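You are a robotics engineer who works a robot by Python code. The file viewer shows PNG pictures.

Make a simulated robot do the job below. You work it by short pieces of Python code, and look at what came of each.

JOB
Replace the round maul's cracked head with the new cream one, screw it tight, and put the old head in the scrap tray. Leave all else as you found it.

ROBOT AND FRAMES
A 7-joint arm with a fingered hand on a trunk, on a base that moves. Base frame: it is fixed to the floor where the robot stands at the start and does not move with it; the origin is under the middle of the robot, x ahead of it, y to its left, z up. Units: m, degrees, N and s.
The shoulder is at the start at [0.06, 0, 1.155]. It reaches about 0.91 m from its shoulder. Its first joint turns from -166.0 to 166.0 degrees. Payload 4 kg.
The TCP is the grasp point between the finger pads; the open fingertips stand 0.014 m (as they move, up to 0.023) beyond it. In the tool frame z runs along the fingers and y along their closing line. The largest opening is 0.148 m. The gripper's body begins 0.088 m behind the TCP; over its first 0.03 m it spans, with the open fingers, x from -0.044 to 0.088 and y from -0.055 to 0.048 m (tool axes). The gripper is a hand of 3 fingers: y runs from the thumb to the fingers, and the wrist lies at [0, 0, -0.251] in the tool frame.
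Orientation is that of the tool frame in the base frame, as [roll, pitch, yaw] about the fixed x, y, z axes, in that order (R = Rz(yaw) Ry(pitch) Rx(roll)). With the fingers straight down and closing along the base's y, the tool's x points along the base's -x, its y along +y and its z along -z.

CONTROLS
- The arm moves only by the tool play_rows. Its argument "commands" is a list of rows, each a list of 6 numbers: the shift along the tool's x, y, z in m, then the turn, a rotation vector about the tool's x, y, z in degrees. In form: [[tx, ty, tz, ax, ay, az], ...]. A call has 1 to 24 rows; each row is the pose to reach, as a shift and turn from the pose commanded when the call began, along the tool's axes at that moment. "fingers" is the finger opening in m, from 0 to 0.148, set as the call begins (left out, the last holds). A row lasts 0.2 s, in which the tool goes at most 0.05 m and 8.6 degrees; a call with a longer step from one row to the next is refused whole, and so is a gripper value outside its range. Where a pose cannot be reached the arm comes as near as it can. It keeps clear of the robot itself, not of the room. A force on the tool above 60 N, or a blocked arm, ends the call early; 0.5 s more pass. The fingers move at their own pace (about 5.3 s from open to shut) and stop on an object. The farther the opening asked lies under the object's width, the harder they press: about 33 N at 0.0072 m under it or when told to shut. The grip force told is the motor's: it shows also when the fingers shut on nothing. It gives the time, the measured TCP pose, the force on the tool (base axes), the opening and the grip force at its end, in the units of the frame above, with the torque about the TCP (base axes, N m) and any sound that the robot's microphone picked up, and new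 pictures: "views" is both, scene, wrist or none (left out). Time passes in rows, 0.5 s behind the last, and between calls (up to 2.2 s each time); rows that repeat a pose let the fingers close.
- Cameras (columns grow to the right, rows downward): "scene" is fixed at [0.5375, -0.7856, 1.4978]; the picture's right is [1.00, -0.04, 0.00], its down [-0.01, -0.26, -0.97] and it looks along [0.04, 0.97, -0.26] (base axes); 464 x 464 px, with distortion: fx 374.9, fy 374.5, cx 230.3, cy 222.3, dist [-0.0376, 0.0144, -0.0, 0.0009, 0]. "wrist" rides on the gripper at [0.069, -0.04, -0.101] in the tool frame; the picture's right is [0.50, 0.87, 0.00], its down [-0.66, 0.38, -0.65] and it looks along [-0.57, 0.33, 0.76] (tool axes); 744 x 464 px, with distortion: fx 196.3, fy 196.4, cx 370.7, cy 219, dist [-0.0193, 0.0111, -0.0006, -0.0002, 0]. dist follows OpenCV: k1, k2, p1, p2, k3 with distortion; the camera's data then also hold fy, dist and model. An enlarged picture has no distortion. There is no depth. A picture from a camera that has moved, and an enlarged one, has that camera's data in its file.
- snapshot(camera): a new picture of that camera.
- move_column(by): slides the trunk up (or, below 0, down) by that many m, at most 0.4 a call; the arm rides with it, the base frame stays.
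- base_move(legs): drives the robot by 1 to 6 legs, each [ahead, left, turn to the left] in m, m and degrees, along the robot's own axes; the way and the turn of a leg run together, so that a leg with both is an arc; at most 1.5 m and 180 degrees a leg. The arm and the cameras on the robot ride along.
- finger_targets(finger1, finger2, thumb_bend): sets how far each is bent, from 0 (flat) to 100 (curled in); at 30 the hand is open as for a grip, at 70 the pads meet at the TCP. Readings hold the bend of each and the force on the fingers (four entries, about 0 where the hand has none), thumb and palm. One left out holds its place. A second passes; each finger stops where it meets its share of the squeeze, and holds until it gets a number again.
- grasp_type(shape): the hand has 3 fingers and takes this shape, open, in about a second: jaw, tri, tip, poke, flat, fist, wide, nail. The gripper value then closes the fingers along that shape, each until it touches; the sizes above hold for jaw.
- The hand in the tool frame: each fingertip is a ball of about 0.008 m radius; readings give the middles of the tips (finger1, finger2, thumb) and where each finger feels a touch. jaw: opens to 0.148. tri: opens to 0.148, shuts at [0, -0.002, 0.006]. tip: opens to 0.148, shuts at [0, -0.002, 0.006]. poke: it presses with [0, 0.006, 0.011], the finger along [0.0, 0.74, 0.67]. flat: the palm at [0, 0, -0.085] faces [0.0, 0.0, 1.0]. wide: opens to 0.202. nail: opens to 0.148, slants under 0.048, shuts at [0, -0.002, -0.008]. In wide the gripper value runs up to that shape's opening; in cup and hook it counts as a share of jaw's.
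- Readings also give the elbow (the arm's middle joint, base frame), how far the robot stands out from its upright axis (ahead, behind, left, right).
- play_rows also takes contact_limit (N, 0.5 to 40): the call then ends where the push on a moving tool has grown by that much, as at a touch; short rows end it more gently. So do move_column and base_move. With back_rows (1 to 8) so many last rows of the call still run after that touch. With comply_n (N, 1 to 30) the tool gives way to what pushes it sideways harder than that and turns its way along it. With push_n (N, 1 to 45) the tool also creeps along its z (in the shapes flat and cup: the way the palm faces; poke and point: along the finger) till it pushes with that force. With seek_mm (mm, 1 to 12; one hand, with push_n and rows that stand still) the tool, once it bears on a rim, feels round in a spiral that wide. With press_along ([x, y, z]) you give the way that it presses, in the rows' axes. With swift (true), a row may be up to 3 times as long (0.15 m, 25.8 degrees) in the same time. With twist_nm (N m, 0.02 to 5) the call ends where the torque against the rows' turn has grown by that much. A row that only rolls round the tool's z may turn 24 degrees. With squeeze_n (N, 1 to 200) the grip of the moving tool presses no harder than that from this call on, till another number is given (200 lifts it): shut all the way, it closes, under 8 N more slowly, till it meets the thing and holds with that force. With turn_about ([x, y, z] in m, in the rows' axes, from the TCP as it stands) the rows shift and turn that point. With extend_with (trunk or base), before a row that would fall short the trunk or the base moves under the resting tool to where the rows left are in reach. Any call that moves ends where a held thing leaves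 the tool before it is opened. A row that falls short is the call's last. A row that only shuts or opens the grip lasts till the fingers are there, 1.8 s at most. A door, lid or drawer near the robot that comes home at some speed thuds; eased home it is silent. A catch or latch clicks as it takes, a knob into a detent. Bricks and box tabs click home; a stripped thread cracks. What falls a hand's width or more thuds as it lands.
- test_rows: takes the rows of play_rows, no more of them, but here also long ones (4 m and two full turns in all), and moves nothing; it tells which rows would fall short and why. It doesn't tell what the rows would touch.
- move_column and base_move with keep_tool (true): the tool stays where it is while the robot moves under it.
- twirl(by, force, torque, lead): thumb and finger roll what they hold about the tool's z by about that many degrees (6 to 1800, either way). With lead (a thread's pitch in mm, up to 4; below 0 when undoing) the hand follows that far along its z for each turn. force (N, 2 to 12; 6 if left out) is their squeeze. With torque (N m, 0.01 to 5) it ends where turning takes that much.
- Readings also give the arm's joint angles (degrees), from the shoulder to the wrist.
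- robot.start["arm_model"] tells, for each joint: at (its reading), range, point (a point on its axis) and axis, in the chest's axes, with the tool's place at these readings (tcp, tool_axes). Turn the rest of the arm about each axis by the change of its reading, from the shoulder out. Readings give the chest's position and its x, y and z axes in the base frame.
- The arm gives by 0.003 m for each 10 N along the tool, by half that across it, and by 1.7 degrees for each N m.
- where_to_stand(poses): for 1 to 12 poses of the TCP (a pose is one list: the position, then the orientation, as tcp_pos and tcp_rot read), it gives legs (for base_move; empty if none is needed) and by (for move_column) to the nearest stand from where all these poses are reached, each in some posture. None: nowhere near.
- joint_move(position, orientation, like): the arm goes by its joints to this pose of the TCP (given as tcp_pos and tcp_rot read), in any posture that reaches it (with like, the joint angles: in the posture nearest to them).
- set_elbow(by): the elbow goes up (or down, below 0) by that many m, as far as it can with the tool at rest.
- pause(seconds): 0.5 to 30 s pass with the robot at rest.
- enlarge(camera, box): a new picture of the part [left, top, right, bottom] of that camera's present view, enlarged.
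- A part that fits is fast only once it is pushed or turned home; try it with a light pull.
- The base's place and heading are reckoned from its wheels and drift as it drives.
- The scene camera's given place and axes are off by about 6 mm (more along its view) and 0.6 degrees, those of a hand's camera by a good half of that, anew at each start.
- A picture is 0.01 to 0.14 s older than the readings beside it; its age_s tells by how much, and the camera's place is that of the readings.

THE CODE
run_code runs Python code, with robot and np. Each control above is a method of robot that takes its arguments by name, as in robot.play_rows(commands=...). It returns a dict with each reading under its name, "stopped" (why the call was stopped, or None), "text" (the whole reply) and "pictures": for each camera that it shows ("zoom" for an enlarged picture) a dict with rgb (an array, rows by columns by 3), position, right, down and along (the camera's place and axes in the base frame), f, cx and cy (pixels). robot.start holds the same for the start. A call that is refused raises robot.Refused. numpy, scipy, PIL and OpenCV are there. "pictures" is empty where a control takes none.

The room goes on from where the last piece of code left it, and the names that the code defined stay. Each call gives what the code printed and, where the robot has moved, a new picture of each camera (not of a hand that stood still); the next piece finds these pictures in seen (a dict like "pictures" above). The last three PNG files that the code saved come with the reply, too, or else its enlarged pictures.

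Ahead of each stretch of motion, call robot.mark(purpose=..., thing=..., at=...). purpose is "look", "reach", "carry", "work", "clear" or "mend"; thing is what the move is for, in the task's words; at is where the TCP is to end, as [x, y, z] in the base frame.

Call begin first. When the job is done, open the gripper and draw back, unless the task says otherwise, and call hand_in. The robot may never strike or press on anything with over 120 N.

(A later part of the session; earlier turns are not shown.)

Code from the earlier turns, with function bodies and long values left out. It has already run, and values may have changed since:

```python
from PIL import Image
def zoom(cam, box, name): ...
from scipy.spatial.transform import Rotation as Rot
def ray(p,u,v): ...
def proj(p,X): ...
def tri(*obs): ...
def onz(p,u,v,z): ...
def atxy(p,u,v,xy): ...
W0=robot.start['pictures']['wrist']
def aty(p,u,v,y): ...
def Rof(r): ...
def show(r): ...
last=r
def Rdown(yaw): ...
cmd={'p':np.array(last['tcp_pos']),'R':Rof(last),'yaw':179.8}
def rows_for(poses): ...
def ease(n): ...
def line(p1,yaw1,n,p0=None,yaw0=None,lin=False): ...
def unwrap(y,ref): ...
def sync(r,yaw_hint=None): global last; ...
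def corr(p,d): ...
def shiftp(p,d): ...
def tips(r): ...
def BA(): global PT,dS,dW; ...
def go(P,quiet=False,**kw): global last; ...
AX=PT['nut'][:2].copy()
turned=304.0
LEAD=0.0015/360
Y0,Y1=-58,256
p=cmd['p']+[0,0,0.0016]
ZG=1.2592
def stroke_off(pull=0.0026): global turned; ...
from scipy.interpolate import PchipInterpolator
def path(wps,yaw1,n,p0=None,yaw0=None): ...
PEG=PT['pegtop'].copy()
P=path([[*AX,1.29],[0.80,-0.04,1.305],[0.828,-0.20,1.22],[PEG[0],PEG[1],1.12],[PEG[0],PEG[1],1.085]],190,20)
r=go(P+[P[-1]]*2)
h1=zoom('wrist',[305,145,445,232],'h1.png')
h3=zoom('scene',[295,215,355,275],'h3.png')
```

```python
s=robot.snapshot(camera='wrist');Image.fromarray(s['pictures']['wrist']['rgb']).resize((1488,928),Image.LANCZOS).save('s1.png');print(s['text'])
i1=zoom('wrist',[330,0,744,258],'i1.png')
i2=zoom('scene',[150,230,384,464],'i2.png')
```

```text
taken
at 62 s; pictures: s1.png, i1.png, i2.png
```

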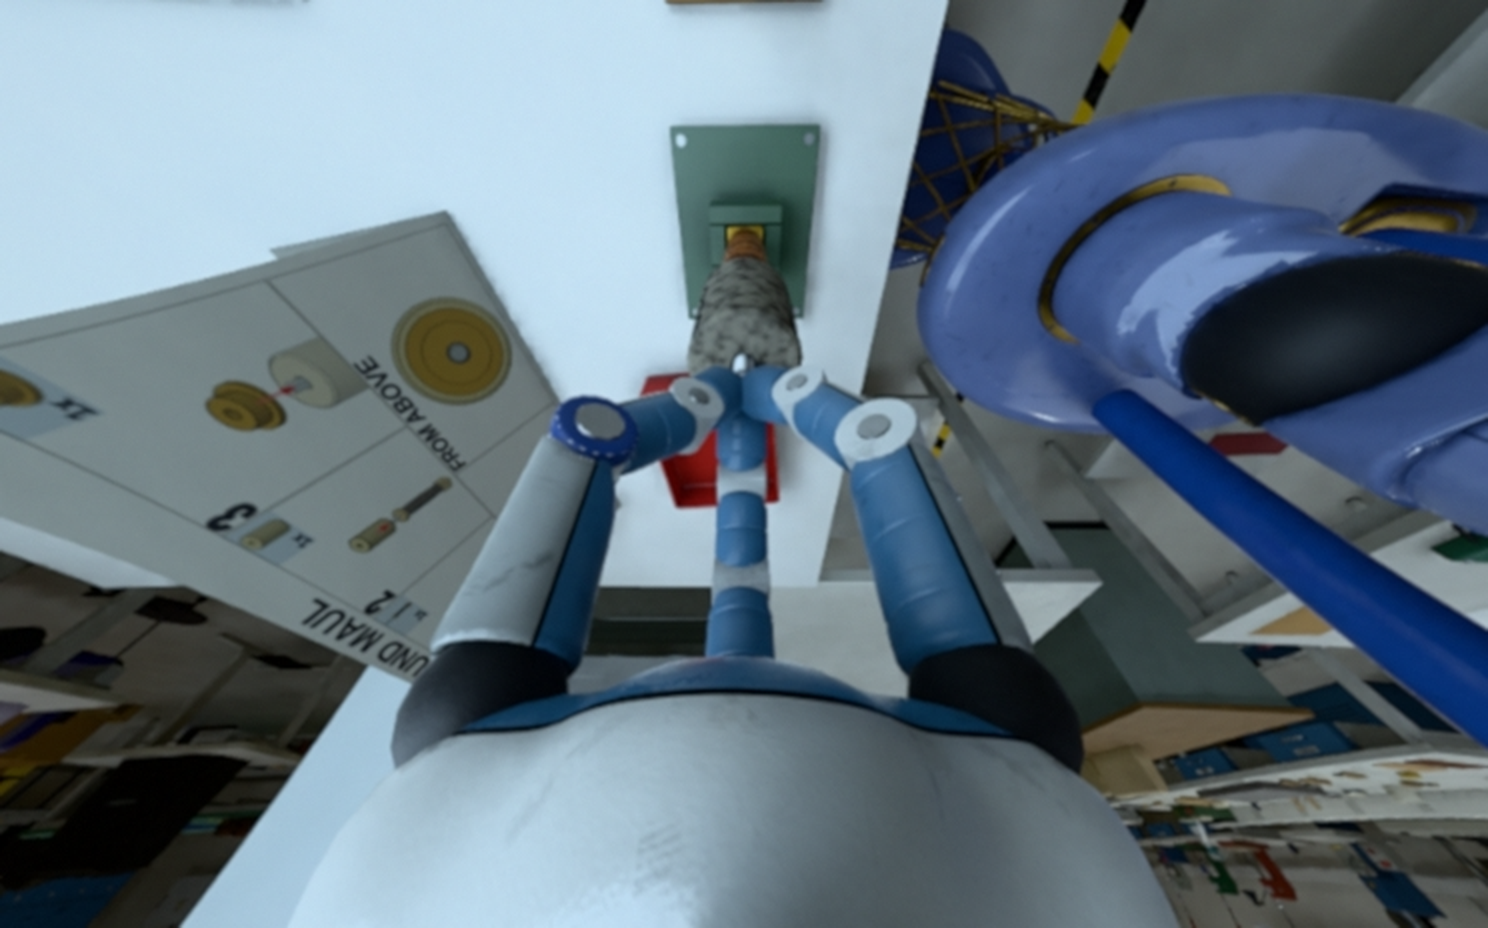

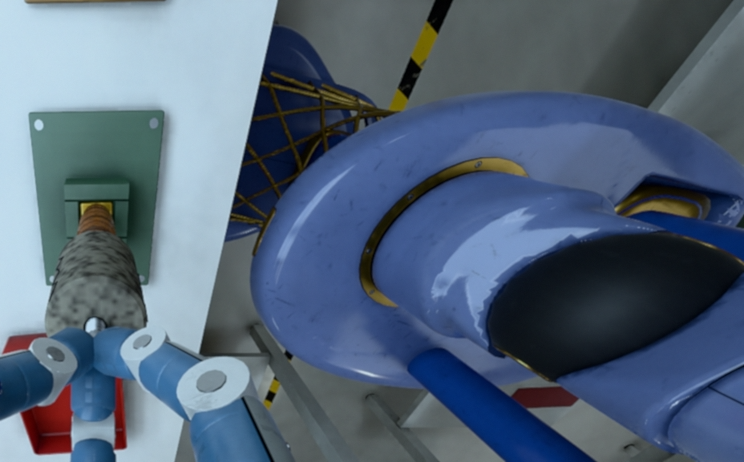

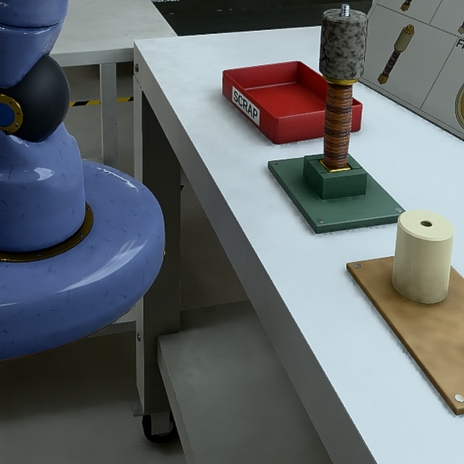

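```python
print(onz(corr(h1,dW),598,20,1.02))
i3=zoom('wrist',[430,70,554,147],'i3.png')
i4=zoom('wrist',[400,150,640,300],'i4.png')
i5=zoom('scene',[100,334,260,464],'i5.png')
```

```text
[0.6928 0.0664 1.02  ]
at 62 s; pictures: i3.png, i4.png, i5.png
```

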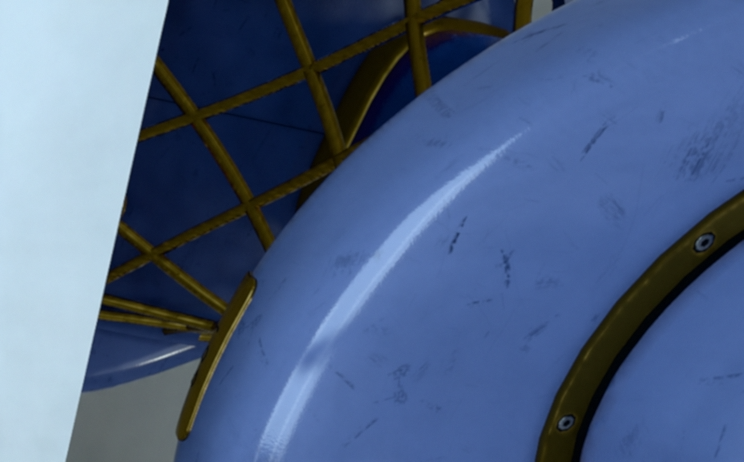

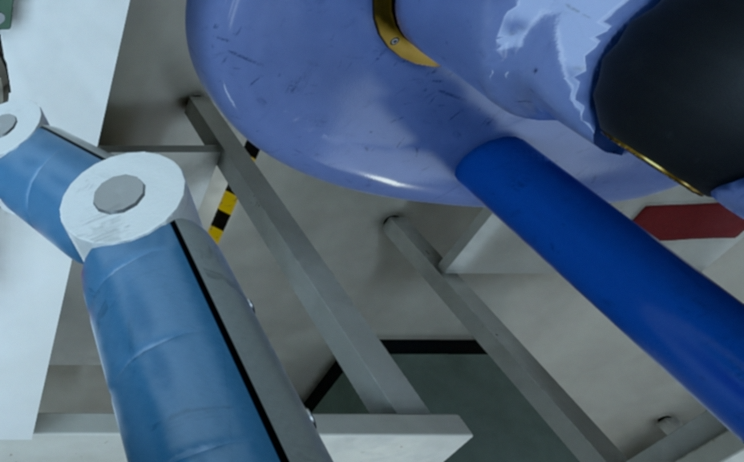

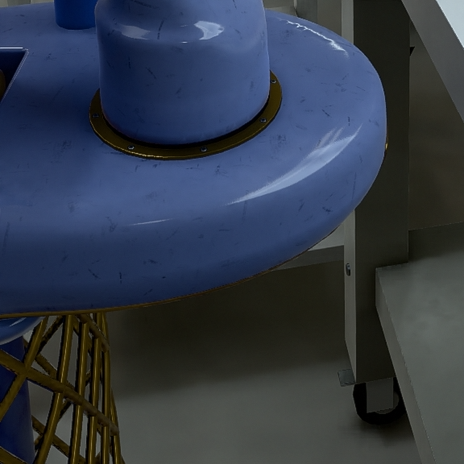

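```python
robot.mark(purpose='mend',thing="dropped brass nut",at=list(map(float,cmd['p'])))
r=robot.pause(seconds=1.0);print(r['text']);sync(r)
i6=zoom('wrist',[460,0,744,120],'i6.png')
i7=zoom('wrist',[500,170,744,330],'i7.png')
i8=zoom('scene',[0,232,232,464],'i8.png')
```

```text
clock: 63.3
tcp_pos: [0.7918, 0.0159, 1.2992]
tcp_rot: [-179.8, 0.2, -110.5]
wrist_force: [-0.6, 0.9, 0.0]
mean force: [0.14, -0.39, 0.17]
moment: [-0.01, 0.04, -0.01]
finger_gap: 0.0001
gripper_force: 3.0
shape: tip
bend: [70.0, 70.0, 70.0]
finger forces: [0.1, 0.0, 0.1, 0.1, 0.0, 0.0]
fingertips: [[0.0065, 0.0038, 0.0074], [-0.0076, 0.0039, 0.0068], [0.0, -0.0069, 0.0064]]
joint angles: [16.2, 6.2, 20.3, 79.5, -2.0, 94.5, -155.8]
elbow: [0.4691, -0.0043, 1.4865]
trunk travel left (down, up): [-0.591, -0.001]
robot x, y, heading: [0.3387, 0.0007, -0.2]
stands out: [0.503, 0.32, 0.326, 0.264]
chest position: [0.3411, 0.0037, 1.1551]
chest axes: [[1.0, -0.0035, 0.0], [0.0035, 1.0, -0.0001], [0.0, 0.0001, 1.0]]
at 63 s; pictures: scene, wrist, i6.png, i7.png, i8.png
```

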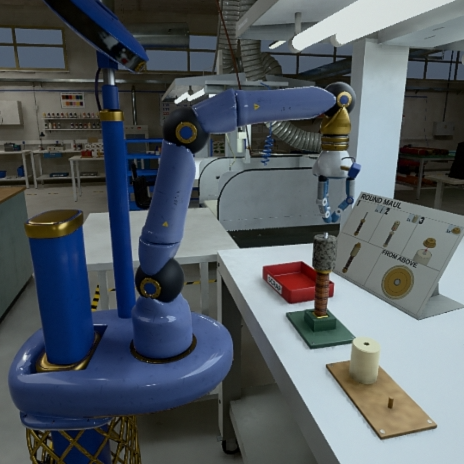

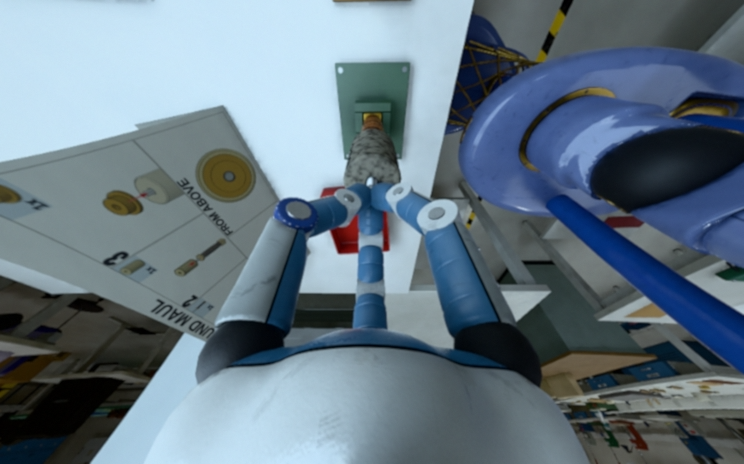

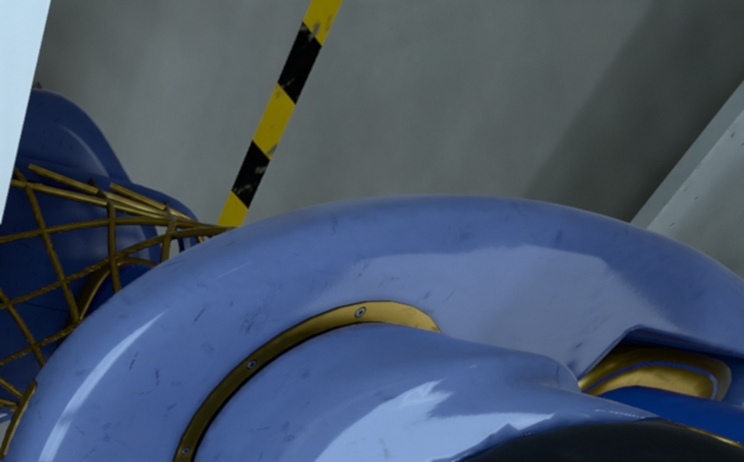

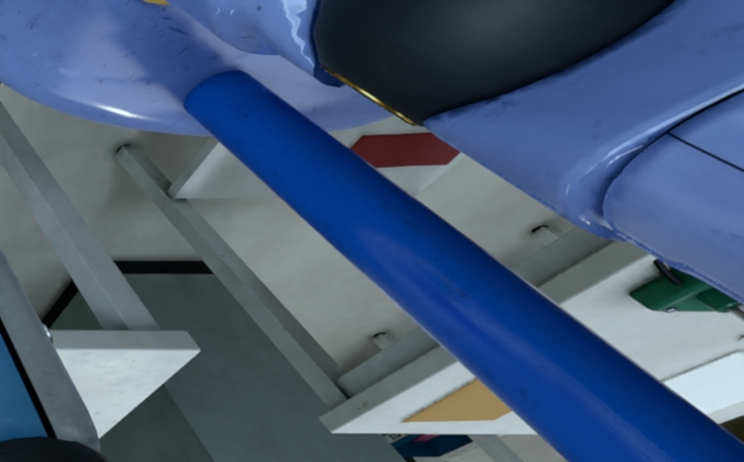

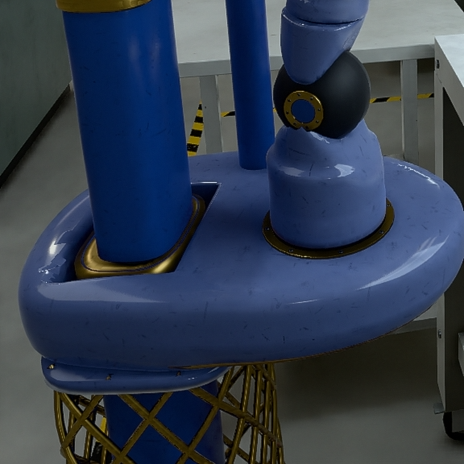

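```python
print(cmd['yaw'])
cmd['j7']=last['joint angles'][6]
robot.mark(purpose='reach',thing="cracked head",at=[*AX,1.222])
r=robot.grasp_type(shape='tri');show(r)
P=path([[*AX,1.28],[*AX,1.222]],100,24)
P=[(p,y) for (p,_),(_,y) in zip(P,line([*AX,1.222],100,24))]
r=go(P,fingers=0.068)
rj=r
j1=zoom('wrist',[280,150,460,262],'j1.png')
j2=zoom('scene',[280,200,370,290],'j2.png')
```

```text
249.5
clock 64.2 | stopped None | tcp_pos [0.7918, 0.0159, 1.2992] | tcp_rot [-179.8, 0.2, -110.5] | wrist_force [-0.1, -0.3, -0.1] | moment [0.0, 0.0, -0.02] | finger_gap 0.1412 | gripper_force 0.1 | bend [32.0, 33.0, 32.0] | finger forces [0.1, 0.1, 0.0, 0.0, 0.0, 0.0] | fingertips [[0.0655, 0.0391, 0.0092], [-0.0646, 0.0368, 0.0084], [0.0001, -0.0776, 0.0071]] | joint angles [16.2, 6.2, 20.3, 79.5, -2.0, 94.5, -155.8] | 
clock 69.4 | stopped None | tcp_pos [0.7877, 0.0282, 1.2231] | tcp_rot [-179.8, -0.3, 100.1] | wrist_force [-0.1, 0.1, -0.1] | moment [-0.04, 0.0, 0.02] | finger_gap 0.0674 | gripper_force 0.1 | bend [52.0, 52.0, 52.0] | finger forces [0.0, 0.0, 0.1, 0.1, 0.0, 0.1] | fingertips [[0.0354, 0.0211, 0.0065], [-0.0362, 0.0209, 0.0049], [0.0, -0.0418, 0.0061]] | joint angles [7.8, 4.9, 12.5, 94.2, -0.9, 81.3, -5.4] |
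at 69 s; pictures: scene, wrist, j1.png, j2.png
```

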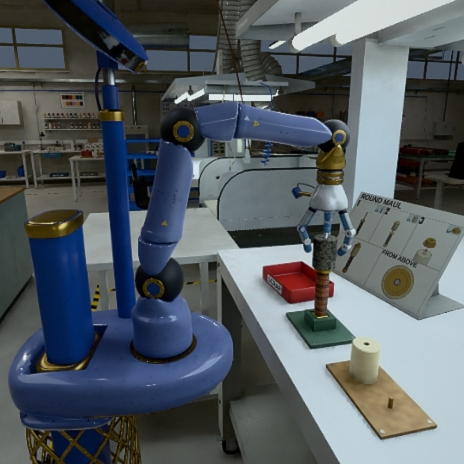

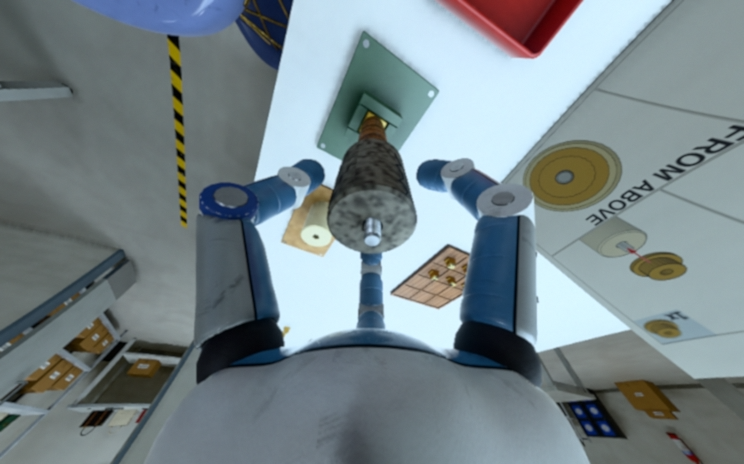

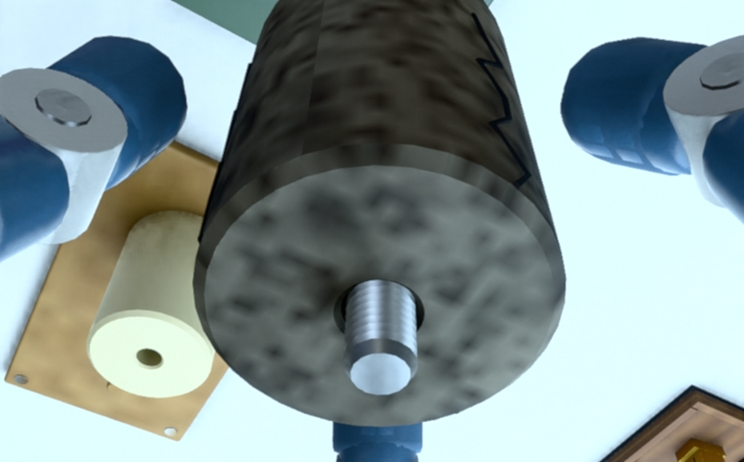

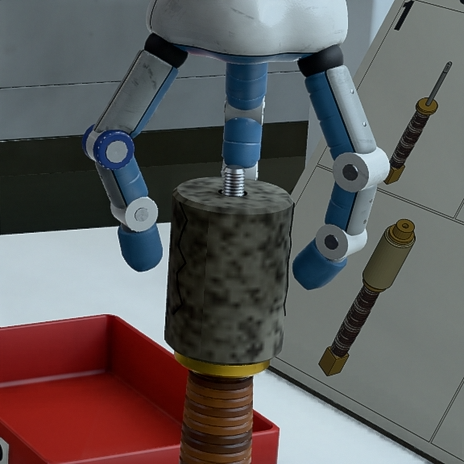

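```python
c=corr(j1,dW)
print('rod top',tri((c,380.5,374),(corr(h1,dW),355,240),(corr(h3,dS),237,135)))
a,b=onz(c,194,290,1.2395),onz(c,566,290,1.2395);print(a,b,np.linalg.norm(a-b),onz(c,380,313,1.2413))
p=cmd['p'].copy()
r=go([(p,100)]*4,fingers=0.049,squeeze_n=35);print(r['text'])
k1=zoom('wrist',[280,150,460,262],'k1.png')
```

```text
rod top (array([0.7885, 0.0288, 1.2524]), [0.0009, 0.0005, 0.0012])
[0.7645 0.0152 1.2395] [0.8054 0.0497 1.2395] 0.05354959647704904 [0.7868 0.0303 1.2413]
clock 71.5 | stopped None | tcp_pos [0.7879, 0.0282, 1.2229] | tcp_rot [-179.8, -0.3, 100.2] | wrist_force [0.9, 0.5, -0.2] | moment [-0.03, 0.0, -0.01] | finger_gap 0.0508 | gripper_force 9.7 | bend [57.0, 58.0, 56.0] | finger forces [9.1, 8.3, 0.0, 0.1, 9.0, 0.1] | fingertips [[0.029, 0.0165, 0.0046], [-0.0268, 0.0169, 0.0056], [-0.0002, -0.0321, 0.0051]] | joint angles [7.8, 4.9, 12.5, 94.2, -0.9, 81.3, -5.5] | 
clock: 71.5
tcp_pos: [0.7879, 0.0282, 1.2229]
tcp_rot: [-179.8, -0.3, 100.2]
wrist_force: [0.9, 0.5, -0.2]
mean force: [0.15, -0.24, 0.22]
moment: [-0.03, 0.0, -0.01]
finger_gap: 0.0508
gripper_force: 9.7
shape: tri
bend: [57.0, 58.0, 56.0]
finger forces: [9.1, 8.3, 0.0, 0.1, 9.0, 0.1]
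fingertips: [[0.029, 0.0165, 0.0046], [-0.0268, 0.0169, 0.0056], [-0.0002, -0.0321, 0.0051]]
touch: [[0.0255, 0.013, 0.0051], [-0.0217, 0.0138, 0.005], [-0.0013, -0.0265, 0.0053]]
joint angles: [7.8, 4.9, 12.5, 94.2, -0.9, 81.3, -5.5]
elbow: [0.4661, 0.0018, 1.4899]
joints allow a turn about the tool's z of: [180.0, -170.0]
trunk travel left (down, up): [-0.591, -0.001]
robot x, y, heading: [0.3387, 0.0007, -0.2]
stands out: [0.501, 0.32, 0.326, 0.264]
chest position: [0.3411, 0.0037, 1.1551]
chest axes: [[1.0, -0.0035, -0.0001], [0.0035, 1.0, -0.0001], [0.0001, 0.0001, 1.0]]
at 72 s; pictures: scene, wrist, k1.png
```

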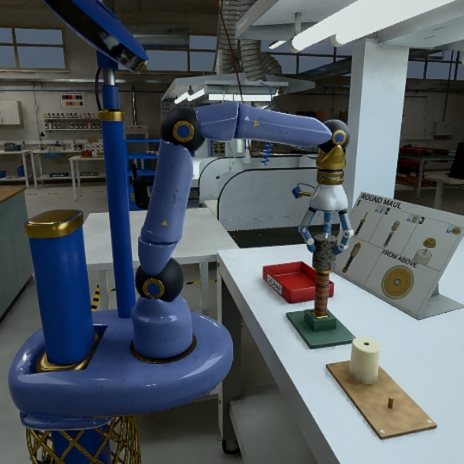

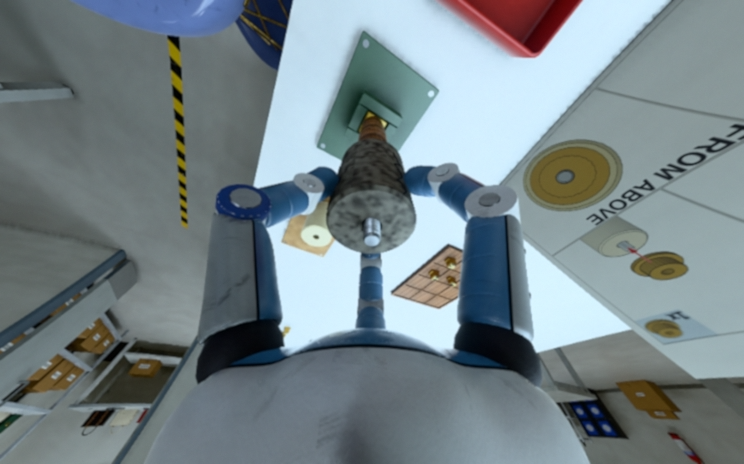

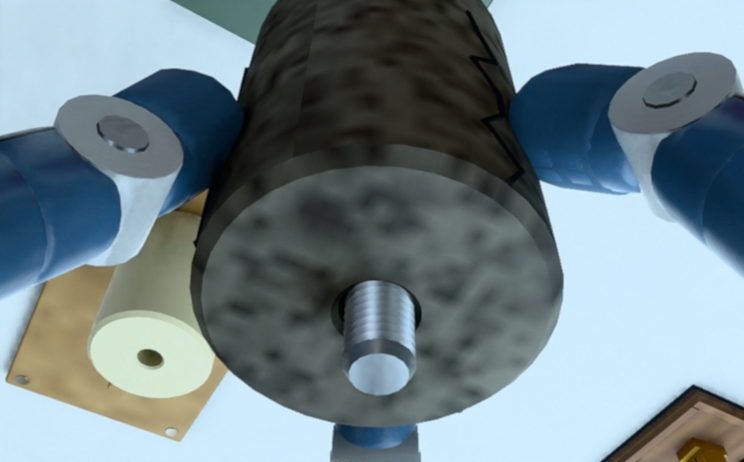

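```python
TR=np.mean([PT[k] for k in('t_fl','t_fr','t_nl','t_nr')],0);print(TR)
robot.mark(purpose='carry',thing="cracked head to the scrap tray",at=[TR[0],TR[1],1.06])
p=cmd['p']+[0,0,0.065]
r=go(line(p,100,9)+[(p,100)]*2,contact_limit=6);print(r.get('mean force'),r.get('touch'))
k2=zoom('wrist',[280,150,460,262],'k2.png')
k3=zoom('scene',[280,185,380,285],'k3.png')
```

```text
[0.7835 0.2778 1.0417]
clock 74.8 | stopped None | tcp_pos [0.7877, 0.0286, 1.2866] | tcp_rot [-179.8, -0.3, 100.2] | wrist_force [0.7, -0.7, -2.0] | moment [-0.03, -0.02, 0.02] | finger_gap 0.0511 | gripper_force 9.8 | bend [57.0, 58.0, 56.0] | finger forces [8.1, 7.8, 0.0, 0.0, 7.6, 0.0] | fingertips [[0.0278, 0.0164, 0.005], [-0.0268, 0.0149, 0.0047], [-0.0002, -0.0334, 0.005]] | joint angles [7.3, 5.4, 12.5, 82.2, -1.0, 92.7, -5.3] | 
[0.54, -0.21, -1.86] [[0.0244, 0.0132, 0.0052], [-0.0225, 0.0148, 0.0048], [-0.0009, -0.027, 0.0051]]
at 75 s; pictures: scene, wrist, k2.png, k3.png
```

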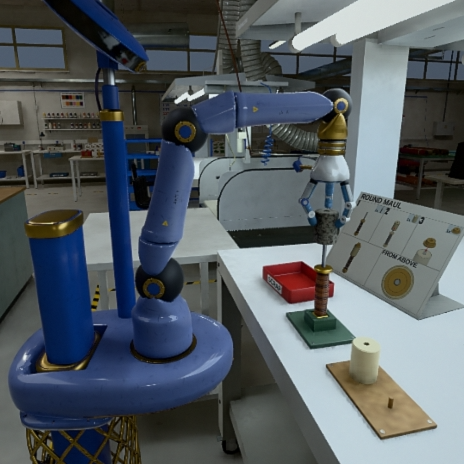

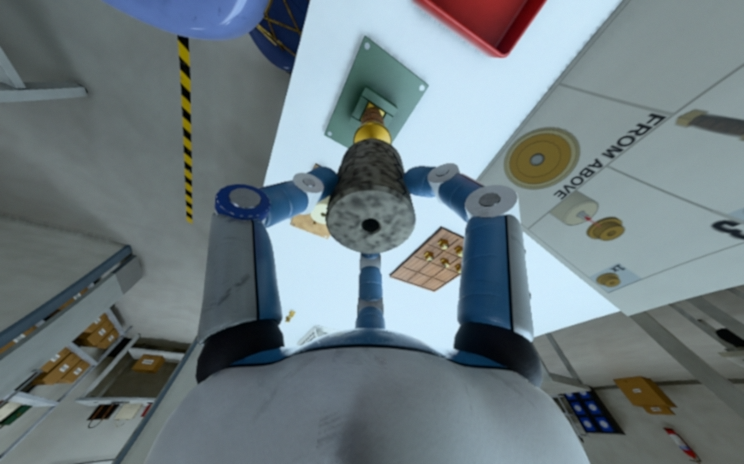

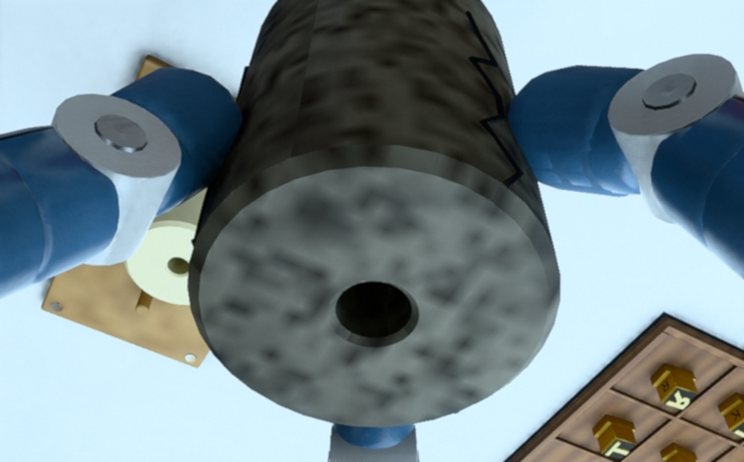

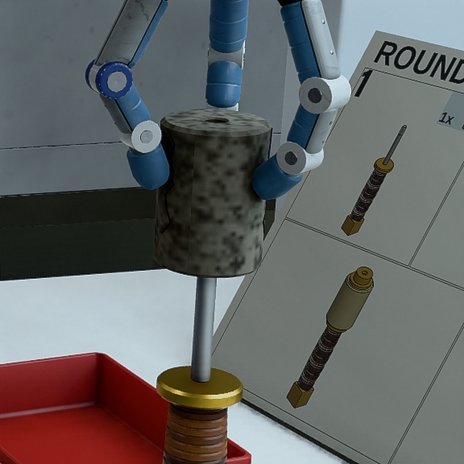

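```python
p1=np.r_[AX,1.322]
P=line(p1,100,4,lin=True)+path([[AX[0],AX[1]+0.01,1.333],[0.787,0.12,1.33],[TR[0],0.25,1.22],[TR[0],TR[1],1.12],[TR[0],TR[1],1.072]],100,18,p0=p1)
t=robot.test_rows(commands=rows_for([(p,Rdown(y)) for p,y in P]))['text'];print(t)
if t.startswith('every'):
    r=go(P)
    if not r['stopped']:
        r=go(line([TR[0],TR[1],1.050],100,10,lin=True),contact_limit=2.5)
k4=zoom('scene',[250,225,350,325],'k4.png')
```

```text
every row is in reach
fingertips at the last pose, as now bent (base frame): [[0.794, 0.308, 1.068], [0.802, 0.254, 1.068], [0.75, 0.272, 1.068]]
clock 79.6 | stopped None | tcp_pos [0.7826, 0.2782, 1.0722] | tcp_rot [-179.7, -0.3, 100.2] | wrist_force [-0.3, -0.2, -1.2] | moment [0.03, -0.03, -0.02] | finger_gap 0.0509 | gripper_force 11.2 | bend [57.0, 58.0, 56.0] | finger forces [8.7, 8.0, 0.0, 0.0, 8.8, 0.0] | fingertips [[0.0278, 0.0164, 0.005], [-0.0268, 0.0149, 0.0047], [-0.0004, -0.033, 0.0055]] | joint angles [-17.8, 25.6, 23.7, 94.9, -11.1, 61.9, 34.4] | 
TEXT: clock: 81.6
tcp_pos: [0.7818, 0.2789, 1.06]
tcp_rot: [-179.8, -0.3, 100.2]
wrist_force: [-0.6, -0.8, -0.9]
moment: [-0.01, 0.0, 0.0]
finger_gap: 0.0516
gripper_force: 9.3
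shape: tri
bend: [57.0, 58.0, 56.0]
finger forces: [7.7, 7.4, 0.1, 0.0, 7.8, 0.0]
fingertips: [[0.0295, 0.0164, 0.0063], [-0.0268, 0.0149, 0.0047], [-0.0004, -0.0331, 0.0049]]
touch: [[0.0239, 0.012, 0.0056], [-0.022, 0.014, 0.00
clock 81.6 | stopped stopped in row 8: the force on the tool changed by as much as was asked; the commanded pose now lies on the row's line, as far along as the tool got | tcp_pos [0.7818, 0.2789, 1.06] | tcp_rot [-179.8, -0.3, 100.2] | wrist_force [-0.6, -0.8, -0.9] | moment [-0.01, 0.0, 0.0] | finger_gap 0.0516 | gripper_force 9.3 | bend [57.0, 58.0, 56.0] | finger forces [7.7, 7.4, 0.1, 0.0, 7.8, 0.0] | fingertips [[0.0295, 0.0164, 0.0063], [-0.0268, 0.0149, 0.0047], [-0.0004, -0.0331, 0.0049]] | joint angles [-18.1, 26.6, 23.3, 95.9, -11.5, 60.0, 34.7] |
at 82 s; pictures: scene, wrist, k4.png
```

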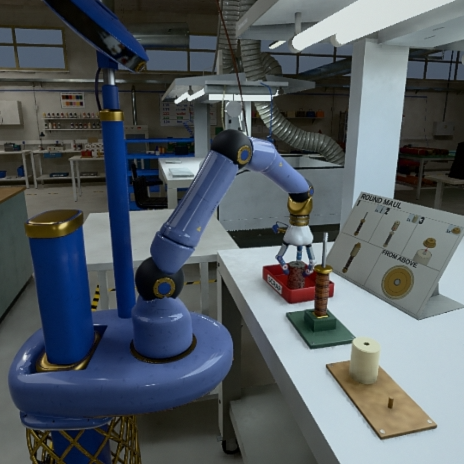

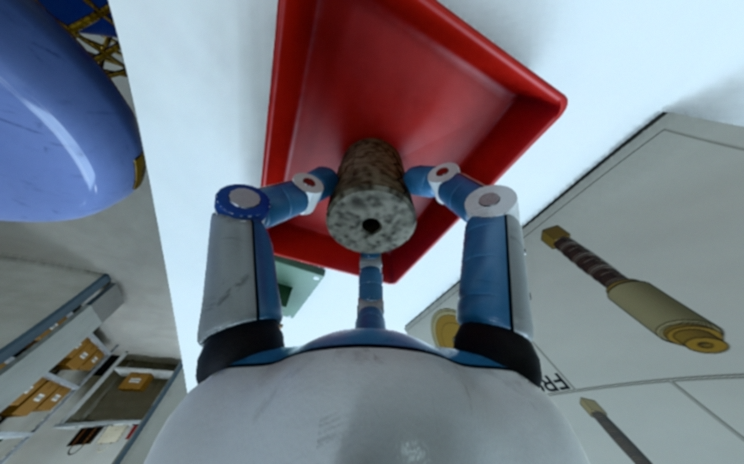

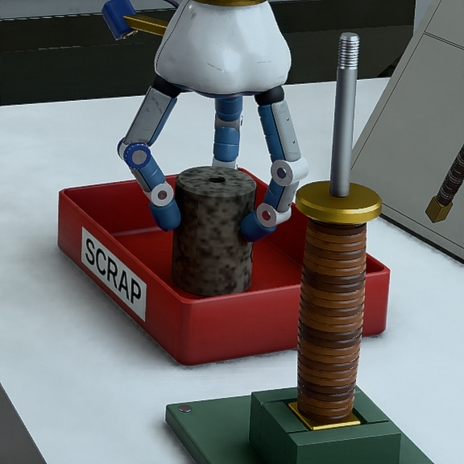

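```python
p=cmd['p'].copy()
robot.mark(purpose='clear',thing="cracked head",at=[p[0],p[1],1.12])
r=go([(p,100)]+line(p+[0,0,0.06],100,4),fingers=0.07)
robot.mark(purpose='mend',thing="dropped brass nut (look for it on the floor)",at=[0.58,0.33,1.29])
P=path([[0.76,0.285,1.18],[0.58,0.33,1.29]],100,10)
t=robot.test_rows(commands=rows_for([(p,Rdown(y)) for p,y in P]))['text'];print(t)
if t.startswith('every'): r=go(P)
s=robot.snapshot(camera='wrist');L1=s['pictures']['wrist'];Image.fromarray(L1['rgb']).resize((1488,928),Image.LANCZOS).save('s1.png')
```

```text
clock 83.1 | stopped None | tcp_pos [0.7832, 0.2774, 1.1196] | tcp_rot [179.6, -0.2, 99.6] | wrist_force [-0.3, -1.5, 0.0] | moment [0.02, -0.03, 0.01] | finger_gap 0.0697 | gripper_force 0.0 | bend [51.0, 51.0, 51.0] | finger forces [0.0, 0.0, 0.0, 0.1, 0.0, 0.0] | fingertips [[0.0375, 0.0203, 0.0064], [-0.0372, 0.0212, 0.006], [0.0009, -0.0423, 0.0045]] | joint angles [-17.9, 22.5, 23.8, 90.6, -9.6, 68.6, 33.7] | 
every row is in reach
fingertips at the last pose, as now bent (base frame): [[0.595, 0.371, 1.284], [0.608, 0.298, 1.284], [0.539, 0.324, 1.285]]
clock 85.5 | stopped None | tcp_pos [0.5806, 0.3294, 1.2906] | tcp_rot [179.6, 0.0, 99.6] | wrist_force [0.3, -0.1, 0.5] | moment [0.03, 0.01, 0.0] | finger_gap 0.0698 | gripper_force 0.1 | bend [51.0, 51.0, 51.0] | finger forces [0.0, 0.1, 0.0, 0.0, 0.0, 0.1] | fingertips [[0.0375, 0.0203, 0.0064], [-0.0372, 0.0212, 0.006], [0.0009, -0.0423, 0.0045]] | joint angles [-30.3, 2.7, 32.9, 85.3, -1.7, 92.3, 53.3] |
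at 85 s; pictures: scene, wrist, s1.png
```

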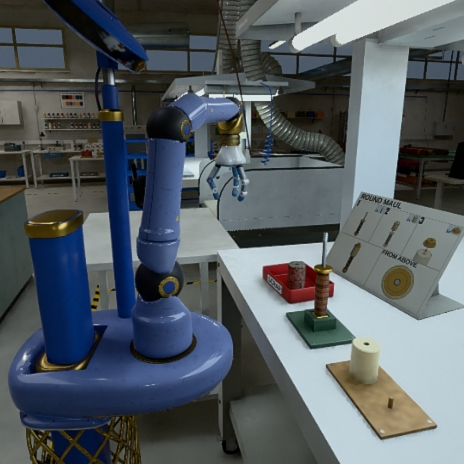

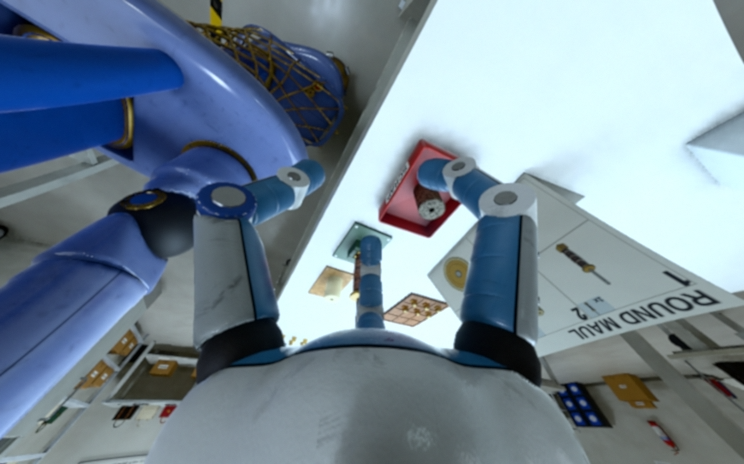

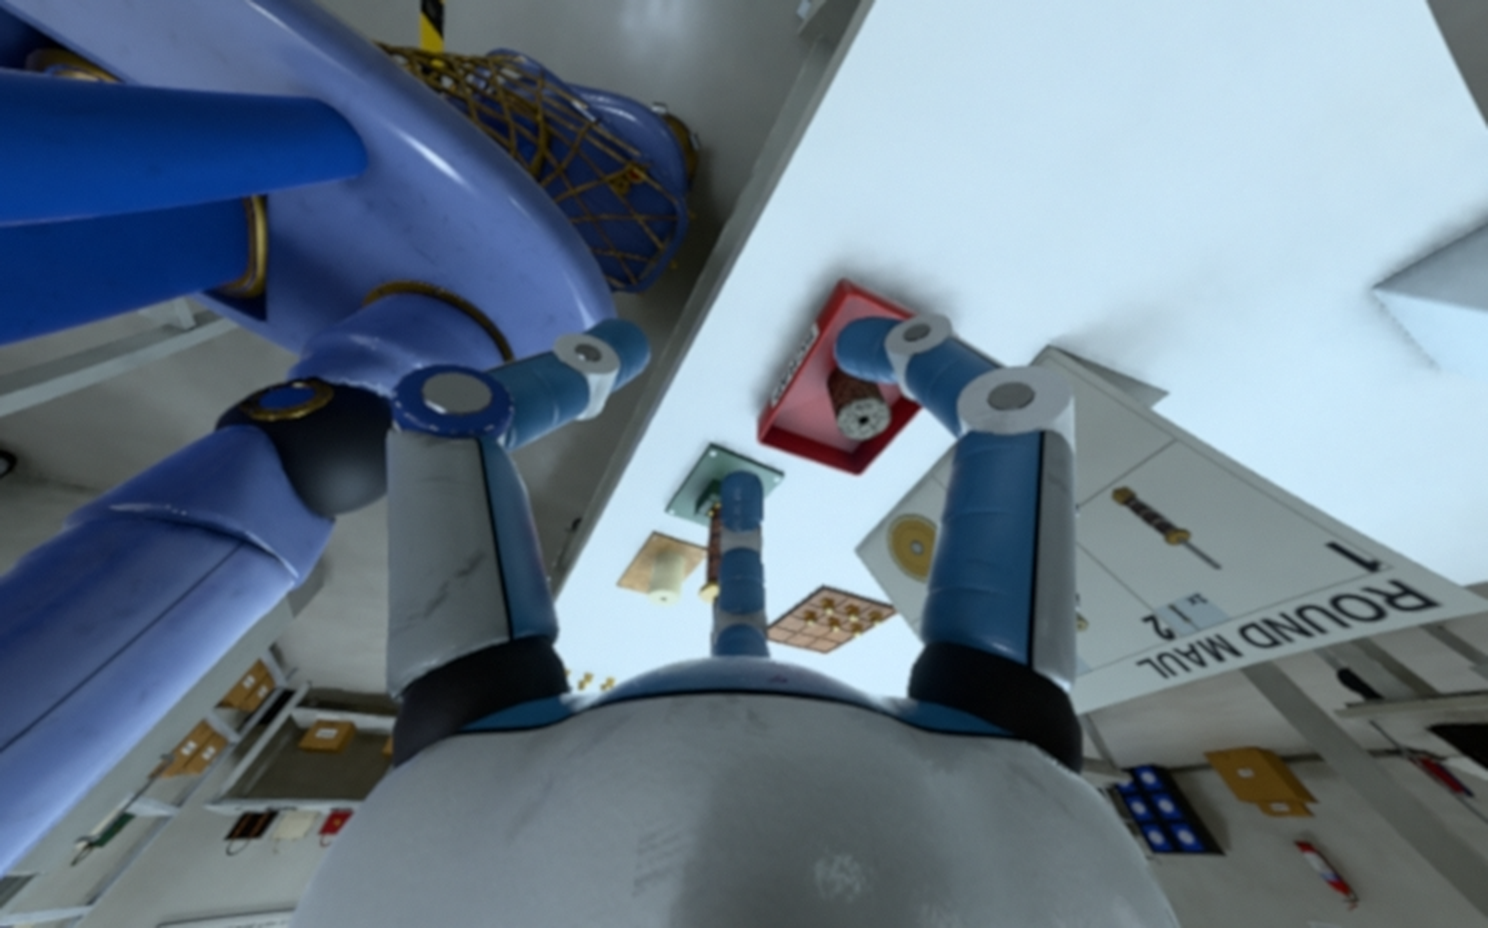

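```python
l1=zoom('wrist',[255,50,375,125],'l1.png')
l2=zoom('wrist',[170,0,430,162],'l2.png')
```

```text
at 85 s; pictures: l1.png, l2.png
```

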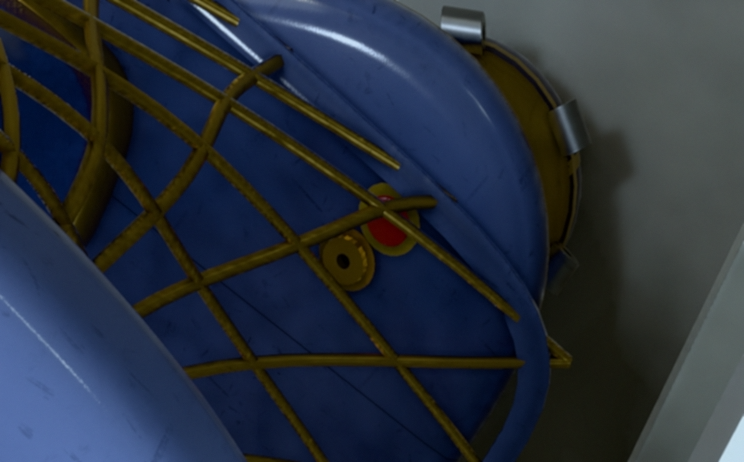

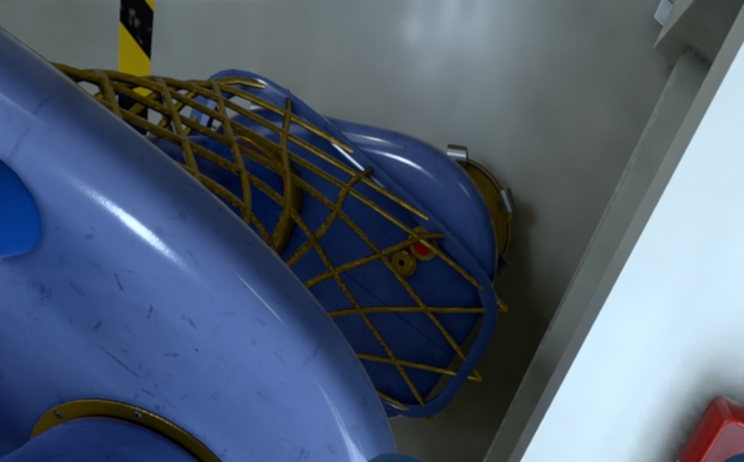

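```python
l3=zoom('wrist',[291,76,339,106],'l3.png')
c=corr(l1,dW)
for z in (0.15,0.2,0.25,0.3,0.35):
    a,b=onz(c,349,230,z),onz(c,349,292,z);a2_,b2_=onz(c,322,261,z),onz(c,376,261,z)
    print(z,onz(c,343,261,z+0.012),np.linalg.norm(a-b),np.linalg.norm(a2_-b2_),'button',onz(c,388,222,z))
Image.fromarray(W0['rgb'][0:140,360:560]).resize((1000,700),Image.LANCZOS).save('w0.png')
```

```text
0.15 [0.3881 0.0479 0.162 ] 0.047290838764561346 0.047658052095997945 button [0.4031 0.0952 0.15  ]
0.2 [0.3938 0.0619 0.212 ] 0.04538983605496569 0.04574228810163134 button [0.4082 0.1071 0.2   ]
0.25 [0.3995 0.0759 0.262 ] 0.04348883334537 0.04382652410726474 button [0.4132 0.1191 0.25  ]
0.3 [0.4052 0.0898 0.312 ] 0.04158783063577439 0.04191076011289818 button [0.4182 0.131  0.3   ]
0.35 [0.4109 0.1038 0.362 ] 0.03968682792617875 0.039994996118531495 button [0.4233 0.1429 0.35  ]
at 85 s; pictures: l3.png, w0.png
```

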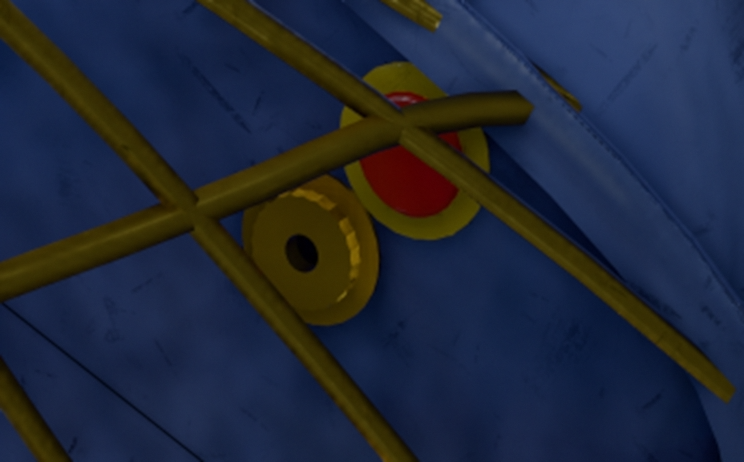

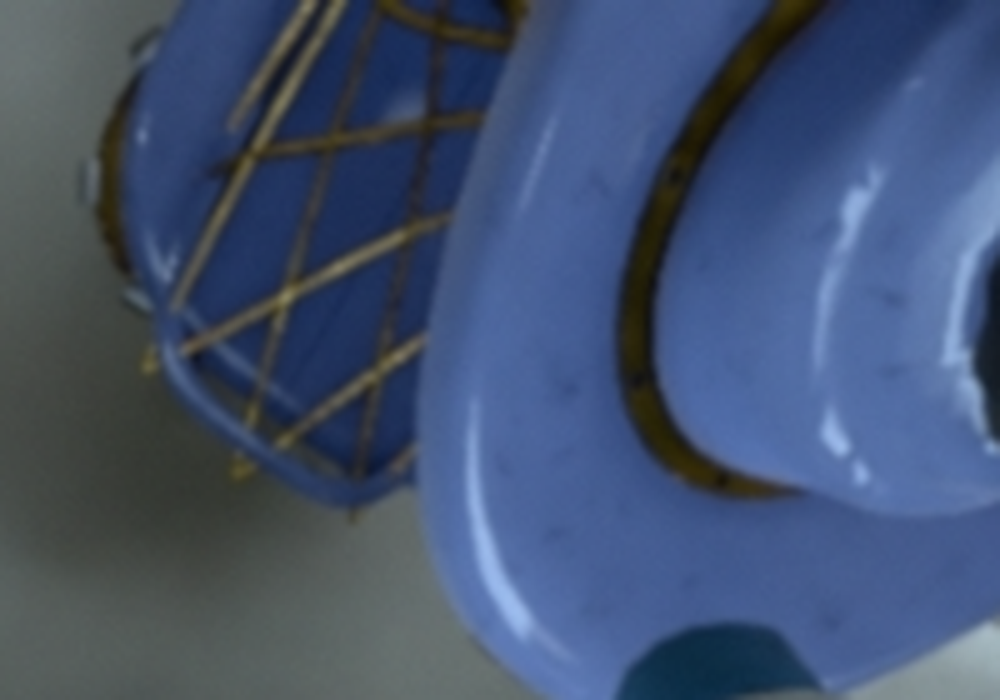

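```python
def Rtilt(az,tilt,roll=0):
    # tool comes from azimuth az, leaning 'tilt' from vertical; roll 0: the two fingers (+y) on the low/outer side
    a=np.radians(az);t=np.radians(tilt);o=np.array([np.cos(a),np.sin(a),0])
    z=-o*np.sin(t)+np.array([0,0,-np.cos(t)]);y=o*np.cos(t)+np.array([0,0,-np.sin(t)]);x=np.cross(y,z)
    return Rot.from_matrix(np.stack([x,y,z],1))*Rot.from_euler('z',roll,degrees=True)
import time
N=np.array([0.40,0.076,0.26])
t0=time.time()
for az,tilt,dz in [(0,50,0.03),(45,50,0.03),(90,60,0.03),(-60,50,0.03),(45,50,0.10),(45,75,0.06)]:
    R=Rtilt(az,tilt)
    print(az,tilt,dz,robot.test_rows(commands=rows_for([(N+[0,0,dz],R)]))['text'])
    print('   stand:',robot.where_to_stand(poses=[list(map(float,np.r_[N+[0,0,dz],R.as_euler('xyz',degrees=True)]))])['text'].replace('\n',' '),time.time()-t0)
```

```text
0 50 0.03 would fall short: row 1 (row 1: the arm would meet the robot's body; short by 0.63 m and 31.0 degrees; no clear posture reaches the last pose from here; it does with the base -0.2 m ahead and 0.0 to the left and the trunk moved by -0.3; with extend_with the robot looks for a place from which the rows are in reach)
fingertips at the last pose, as now bent (base frame): [[0.412, 0.112, 0.27], [0.411, 0.038, 0.27], [0.371, 0.076, 0.319]]
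   stand: legs: [[-0.15, -0.15, 0.0]] by: -0.4 1.6205708980560303
45 50 0.03 would fall short: row 1 (row 1: the arm would meet the robot's body; short by 0.552 m and 32.0 degrees; no clear posture reaches the last pose from here; it does with the base -0.141 m ahead and -0.141 to the left and the trunk moved by -0.3; with extend_with the robot looks for a place from which the rows are in reach)
fingertips at the last pose, as now bent (base frame): [[0.383, 0.108, 0.27], [0.435, 0.055, 0.27], [0.38, 0.054, 0.319]]
   stand: legs: [[-0.225, 0.0, 0.0]] by: -0.4 3.053805351257324
90 60 0.03 would fall short: row 1 (row 1: the arm would meet the robot's body; short by 0.212 m and 19.0 degrees; no clear posture reaches the last pose from here; it does with the base -0.3 m ahead and 0.0 to the left and the trunk moved by -0.3; with extend_with the robot looks for a place from which the rows are in reach)
fingertips at the last pose, as now bent (base frame): [[0.365, 0.081, 0.268], [0.439, 0.081, 0.269], [0.402, 0.05, 0.324]]
   stand: legs: [[-0.15, -0.15, 0.0]] by: -0.5 4.412915945053101
-60 50 0.03 would fall short: row 1 (row 1: the arm would meet the robot's body; short by 0.676 m and 54.0 degrees; no clear posture reaches the last pose from here; it does with the base -0.212 m ahead and 0.212 to the left and the trunk moved by -0.3; with extend_with the robot looks for a place from which the rows are in reach)
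fingertips at the last pose, as now bent (base frame): [[0.439, 0.086, 0.27], [0.375, 0.05, 0.27], [0.387, 0.102, 0.319]]
   stand: legs: [[0.0, -0.225, 0.0]] by: -0.3 5.538425922393799
45 50 0.1 would fall short: row 1 (row 1: the arm would meet the robot's body; short by 0.524 m and 32.0 degrees; the last pose is in reach with the trunk moved by -0.15 m; with extend_with the robot looks for a place from which the rows are in reach)
fingertips at the last pose, as now bent (base frame): [[0.383, 0.108, 0.34], [0.434, 0.056, 0.34], [0.38, 0.054, 0.389]]
   stand: legs: [] by: -0.2 6.8342719078063965
45 75 0.06 would fall short: row 1 (row 1: the arm would meet the robot's body; short by 0.214 m and 18.0 degrees; the last pose is in reach with the trunk moved by -0.3 m; with extend_with the robot looks for a place from which the rows are in reach)
fingertips at the last pose, as now bent (base frame): [[0.376, 0.102, 0.298], [0.428, 0.049, 0.298], [0.391, 0.065, 0.359]]
   stand: legs: [] by: -0.4 8.142447233200073
at 85 s; pictures: scene, wrist
```

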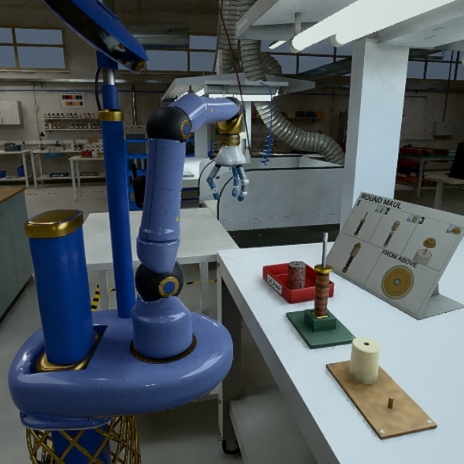

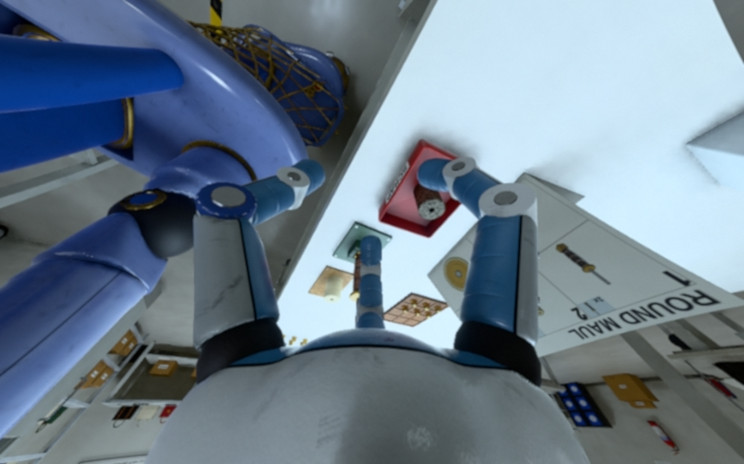

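```python
import re
def reach(p,R):
    t=robot.test_rows(commands=rows_for([(np.array(p),R)]))['text']
    if t.startswith('every'): return 0.0,t
    m=re.search(r'in reach with the trunk moved by (-?[\d.]+) m',t)
    if m: return float(m.group(1)),t
    if 'no clear posture' in t or 'with the base' in t: return None,t
    return 'other',t
for az,tilt in [(45,50),(45,75),(0,50),(20,35),(0,25),(-45,30),(70,60)]:
    R=Rtilt(az,tilt);lo,hi=0.26,0.42
    k,t=reach([N[0],N[1],hi],R)
    if k is None: print(az,tilt,'no');continue
    for i in range(6):
        m=(lo+hi)/2;k2_,t2=reach([N[0],N[1],m],R)
        if k2_ is None: lo=m
        else: hi=m;k,t=k2_,t2
    print(az,tilt,'min z',round(hi,4),'trunk',k,t.split('\n')[-1][-80:] if k!='other' else t)
```

```text
45 50 min z 0.295 trunk -0.2 ase frame): [[0.383, 0.108, 0.275], [0.435, 0.055, 0.275], [0.38, 0.054, 0.324]]
45 75 min z 0.3 trunk -0.3 se frame): [[0.376, 0.102, 0.278], [0.428, 0.049, 0.278], [0.391, 0.065, 0.339]]
0 50 min z 0.295 trunk -0.2 se frame): [[0.412, 0.112, 0.275], [0.411, 0.038, 0.275], [0.371, 0.076, 0.324]]
20 35 min z 0.2925 trunk -0.2 se frame): [[0.403, 0.115, 0.275], [0.428, 0.045, 0.275], [0.367, 0.063, 0.312]]
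0 25 min z 0.29 trunk -0.2 se frame): [[0.419, 0.112, 0.275], [0.419, 0.038, 0.276], [0.362, 0.076, 0.303]]
-45 30 min z 0.2925 trunk -0.2 se frame): [[0.439, 0.091, 0.277], [0.387, 0.039, 0.277], [0.375, 0.103, 0.309]]
70 60 min z 0.295 trunk -0.25 ase frame): [[0.37, 0.093, 0.273], [0.439, 0.068, 0.274], [0.393, 0.052, 0.329]]
at 85 s; pictures: scene, wrist
```

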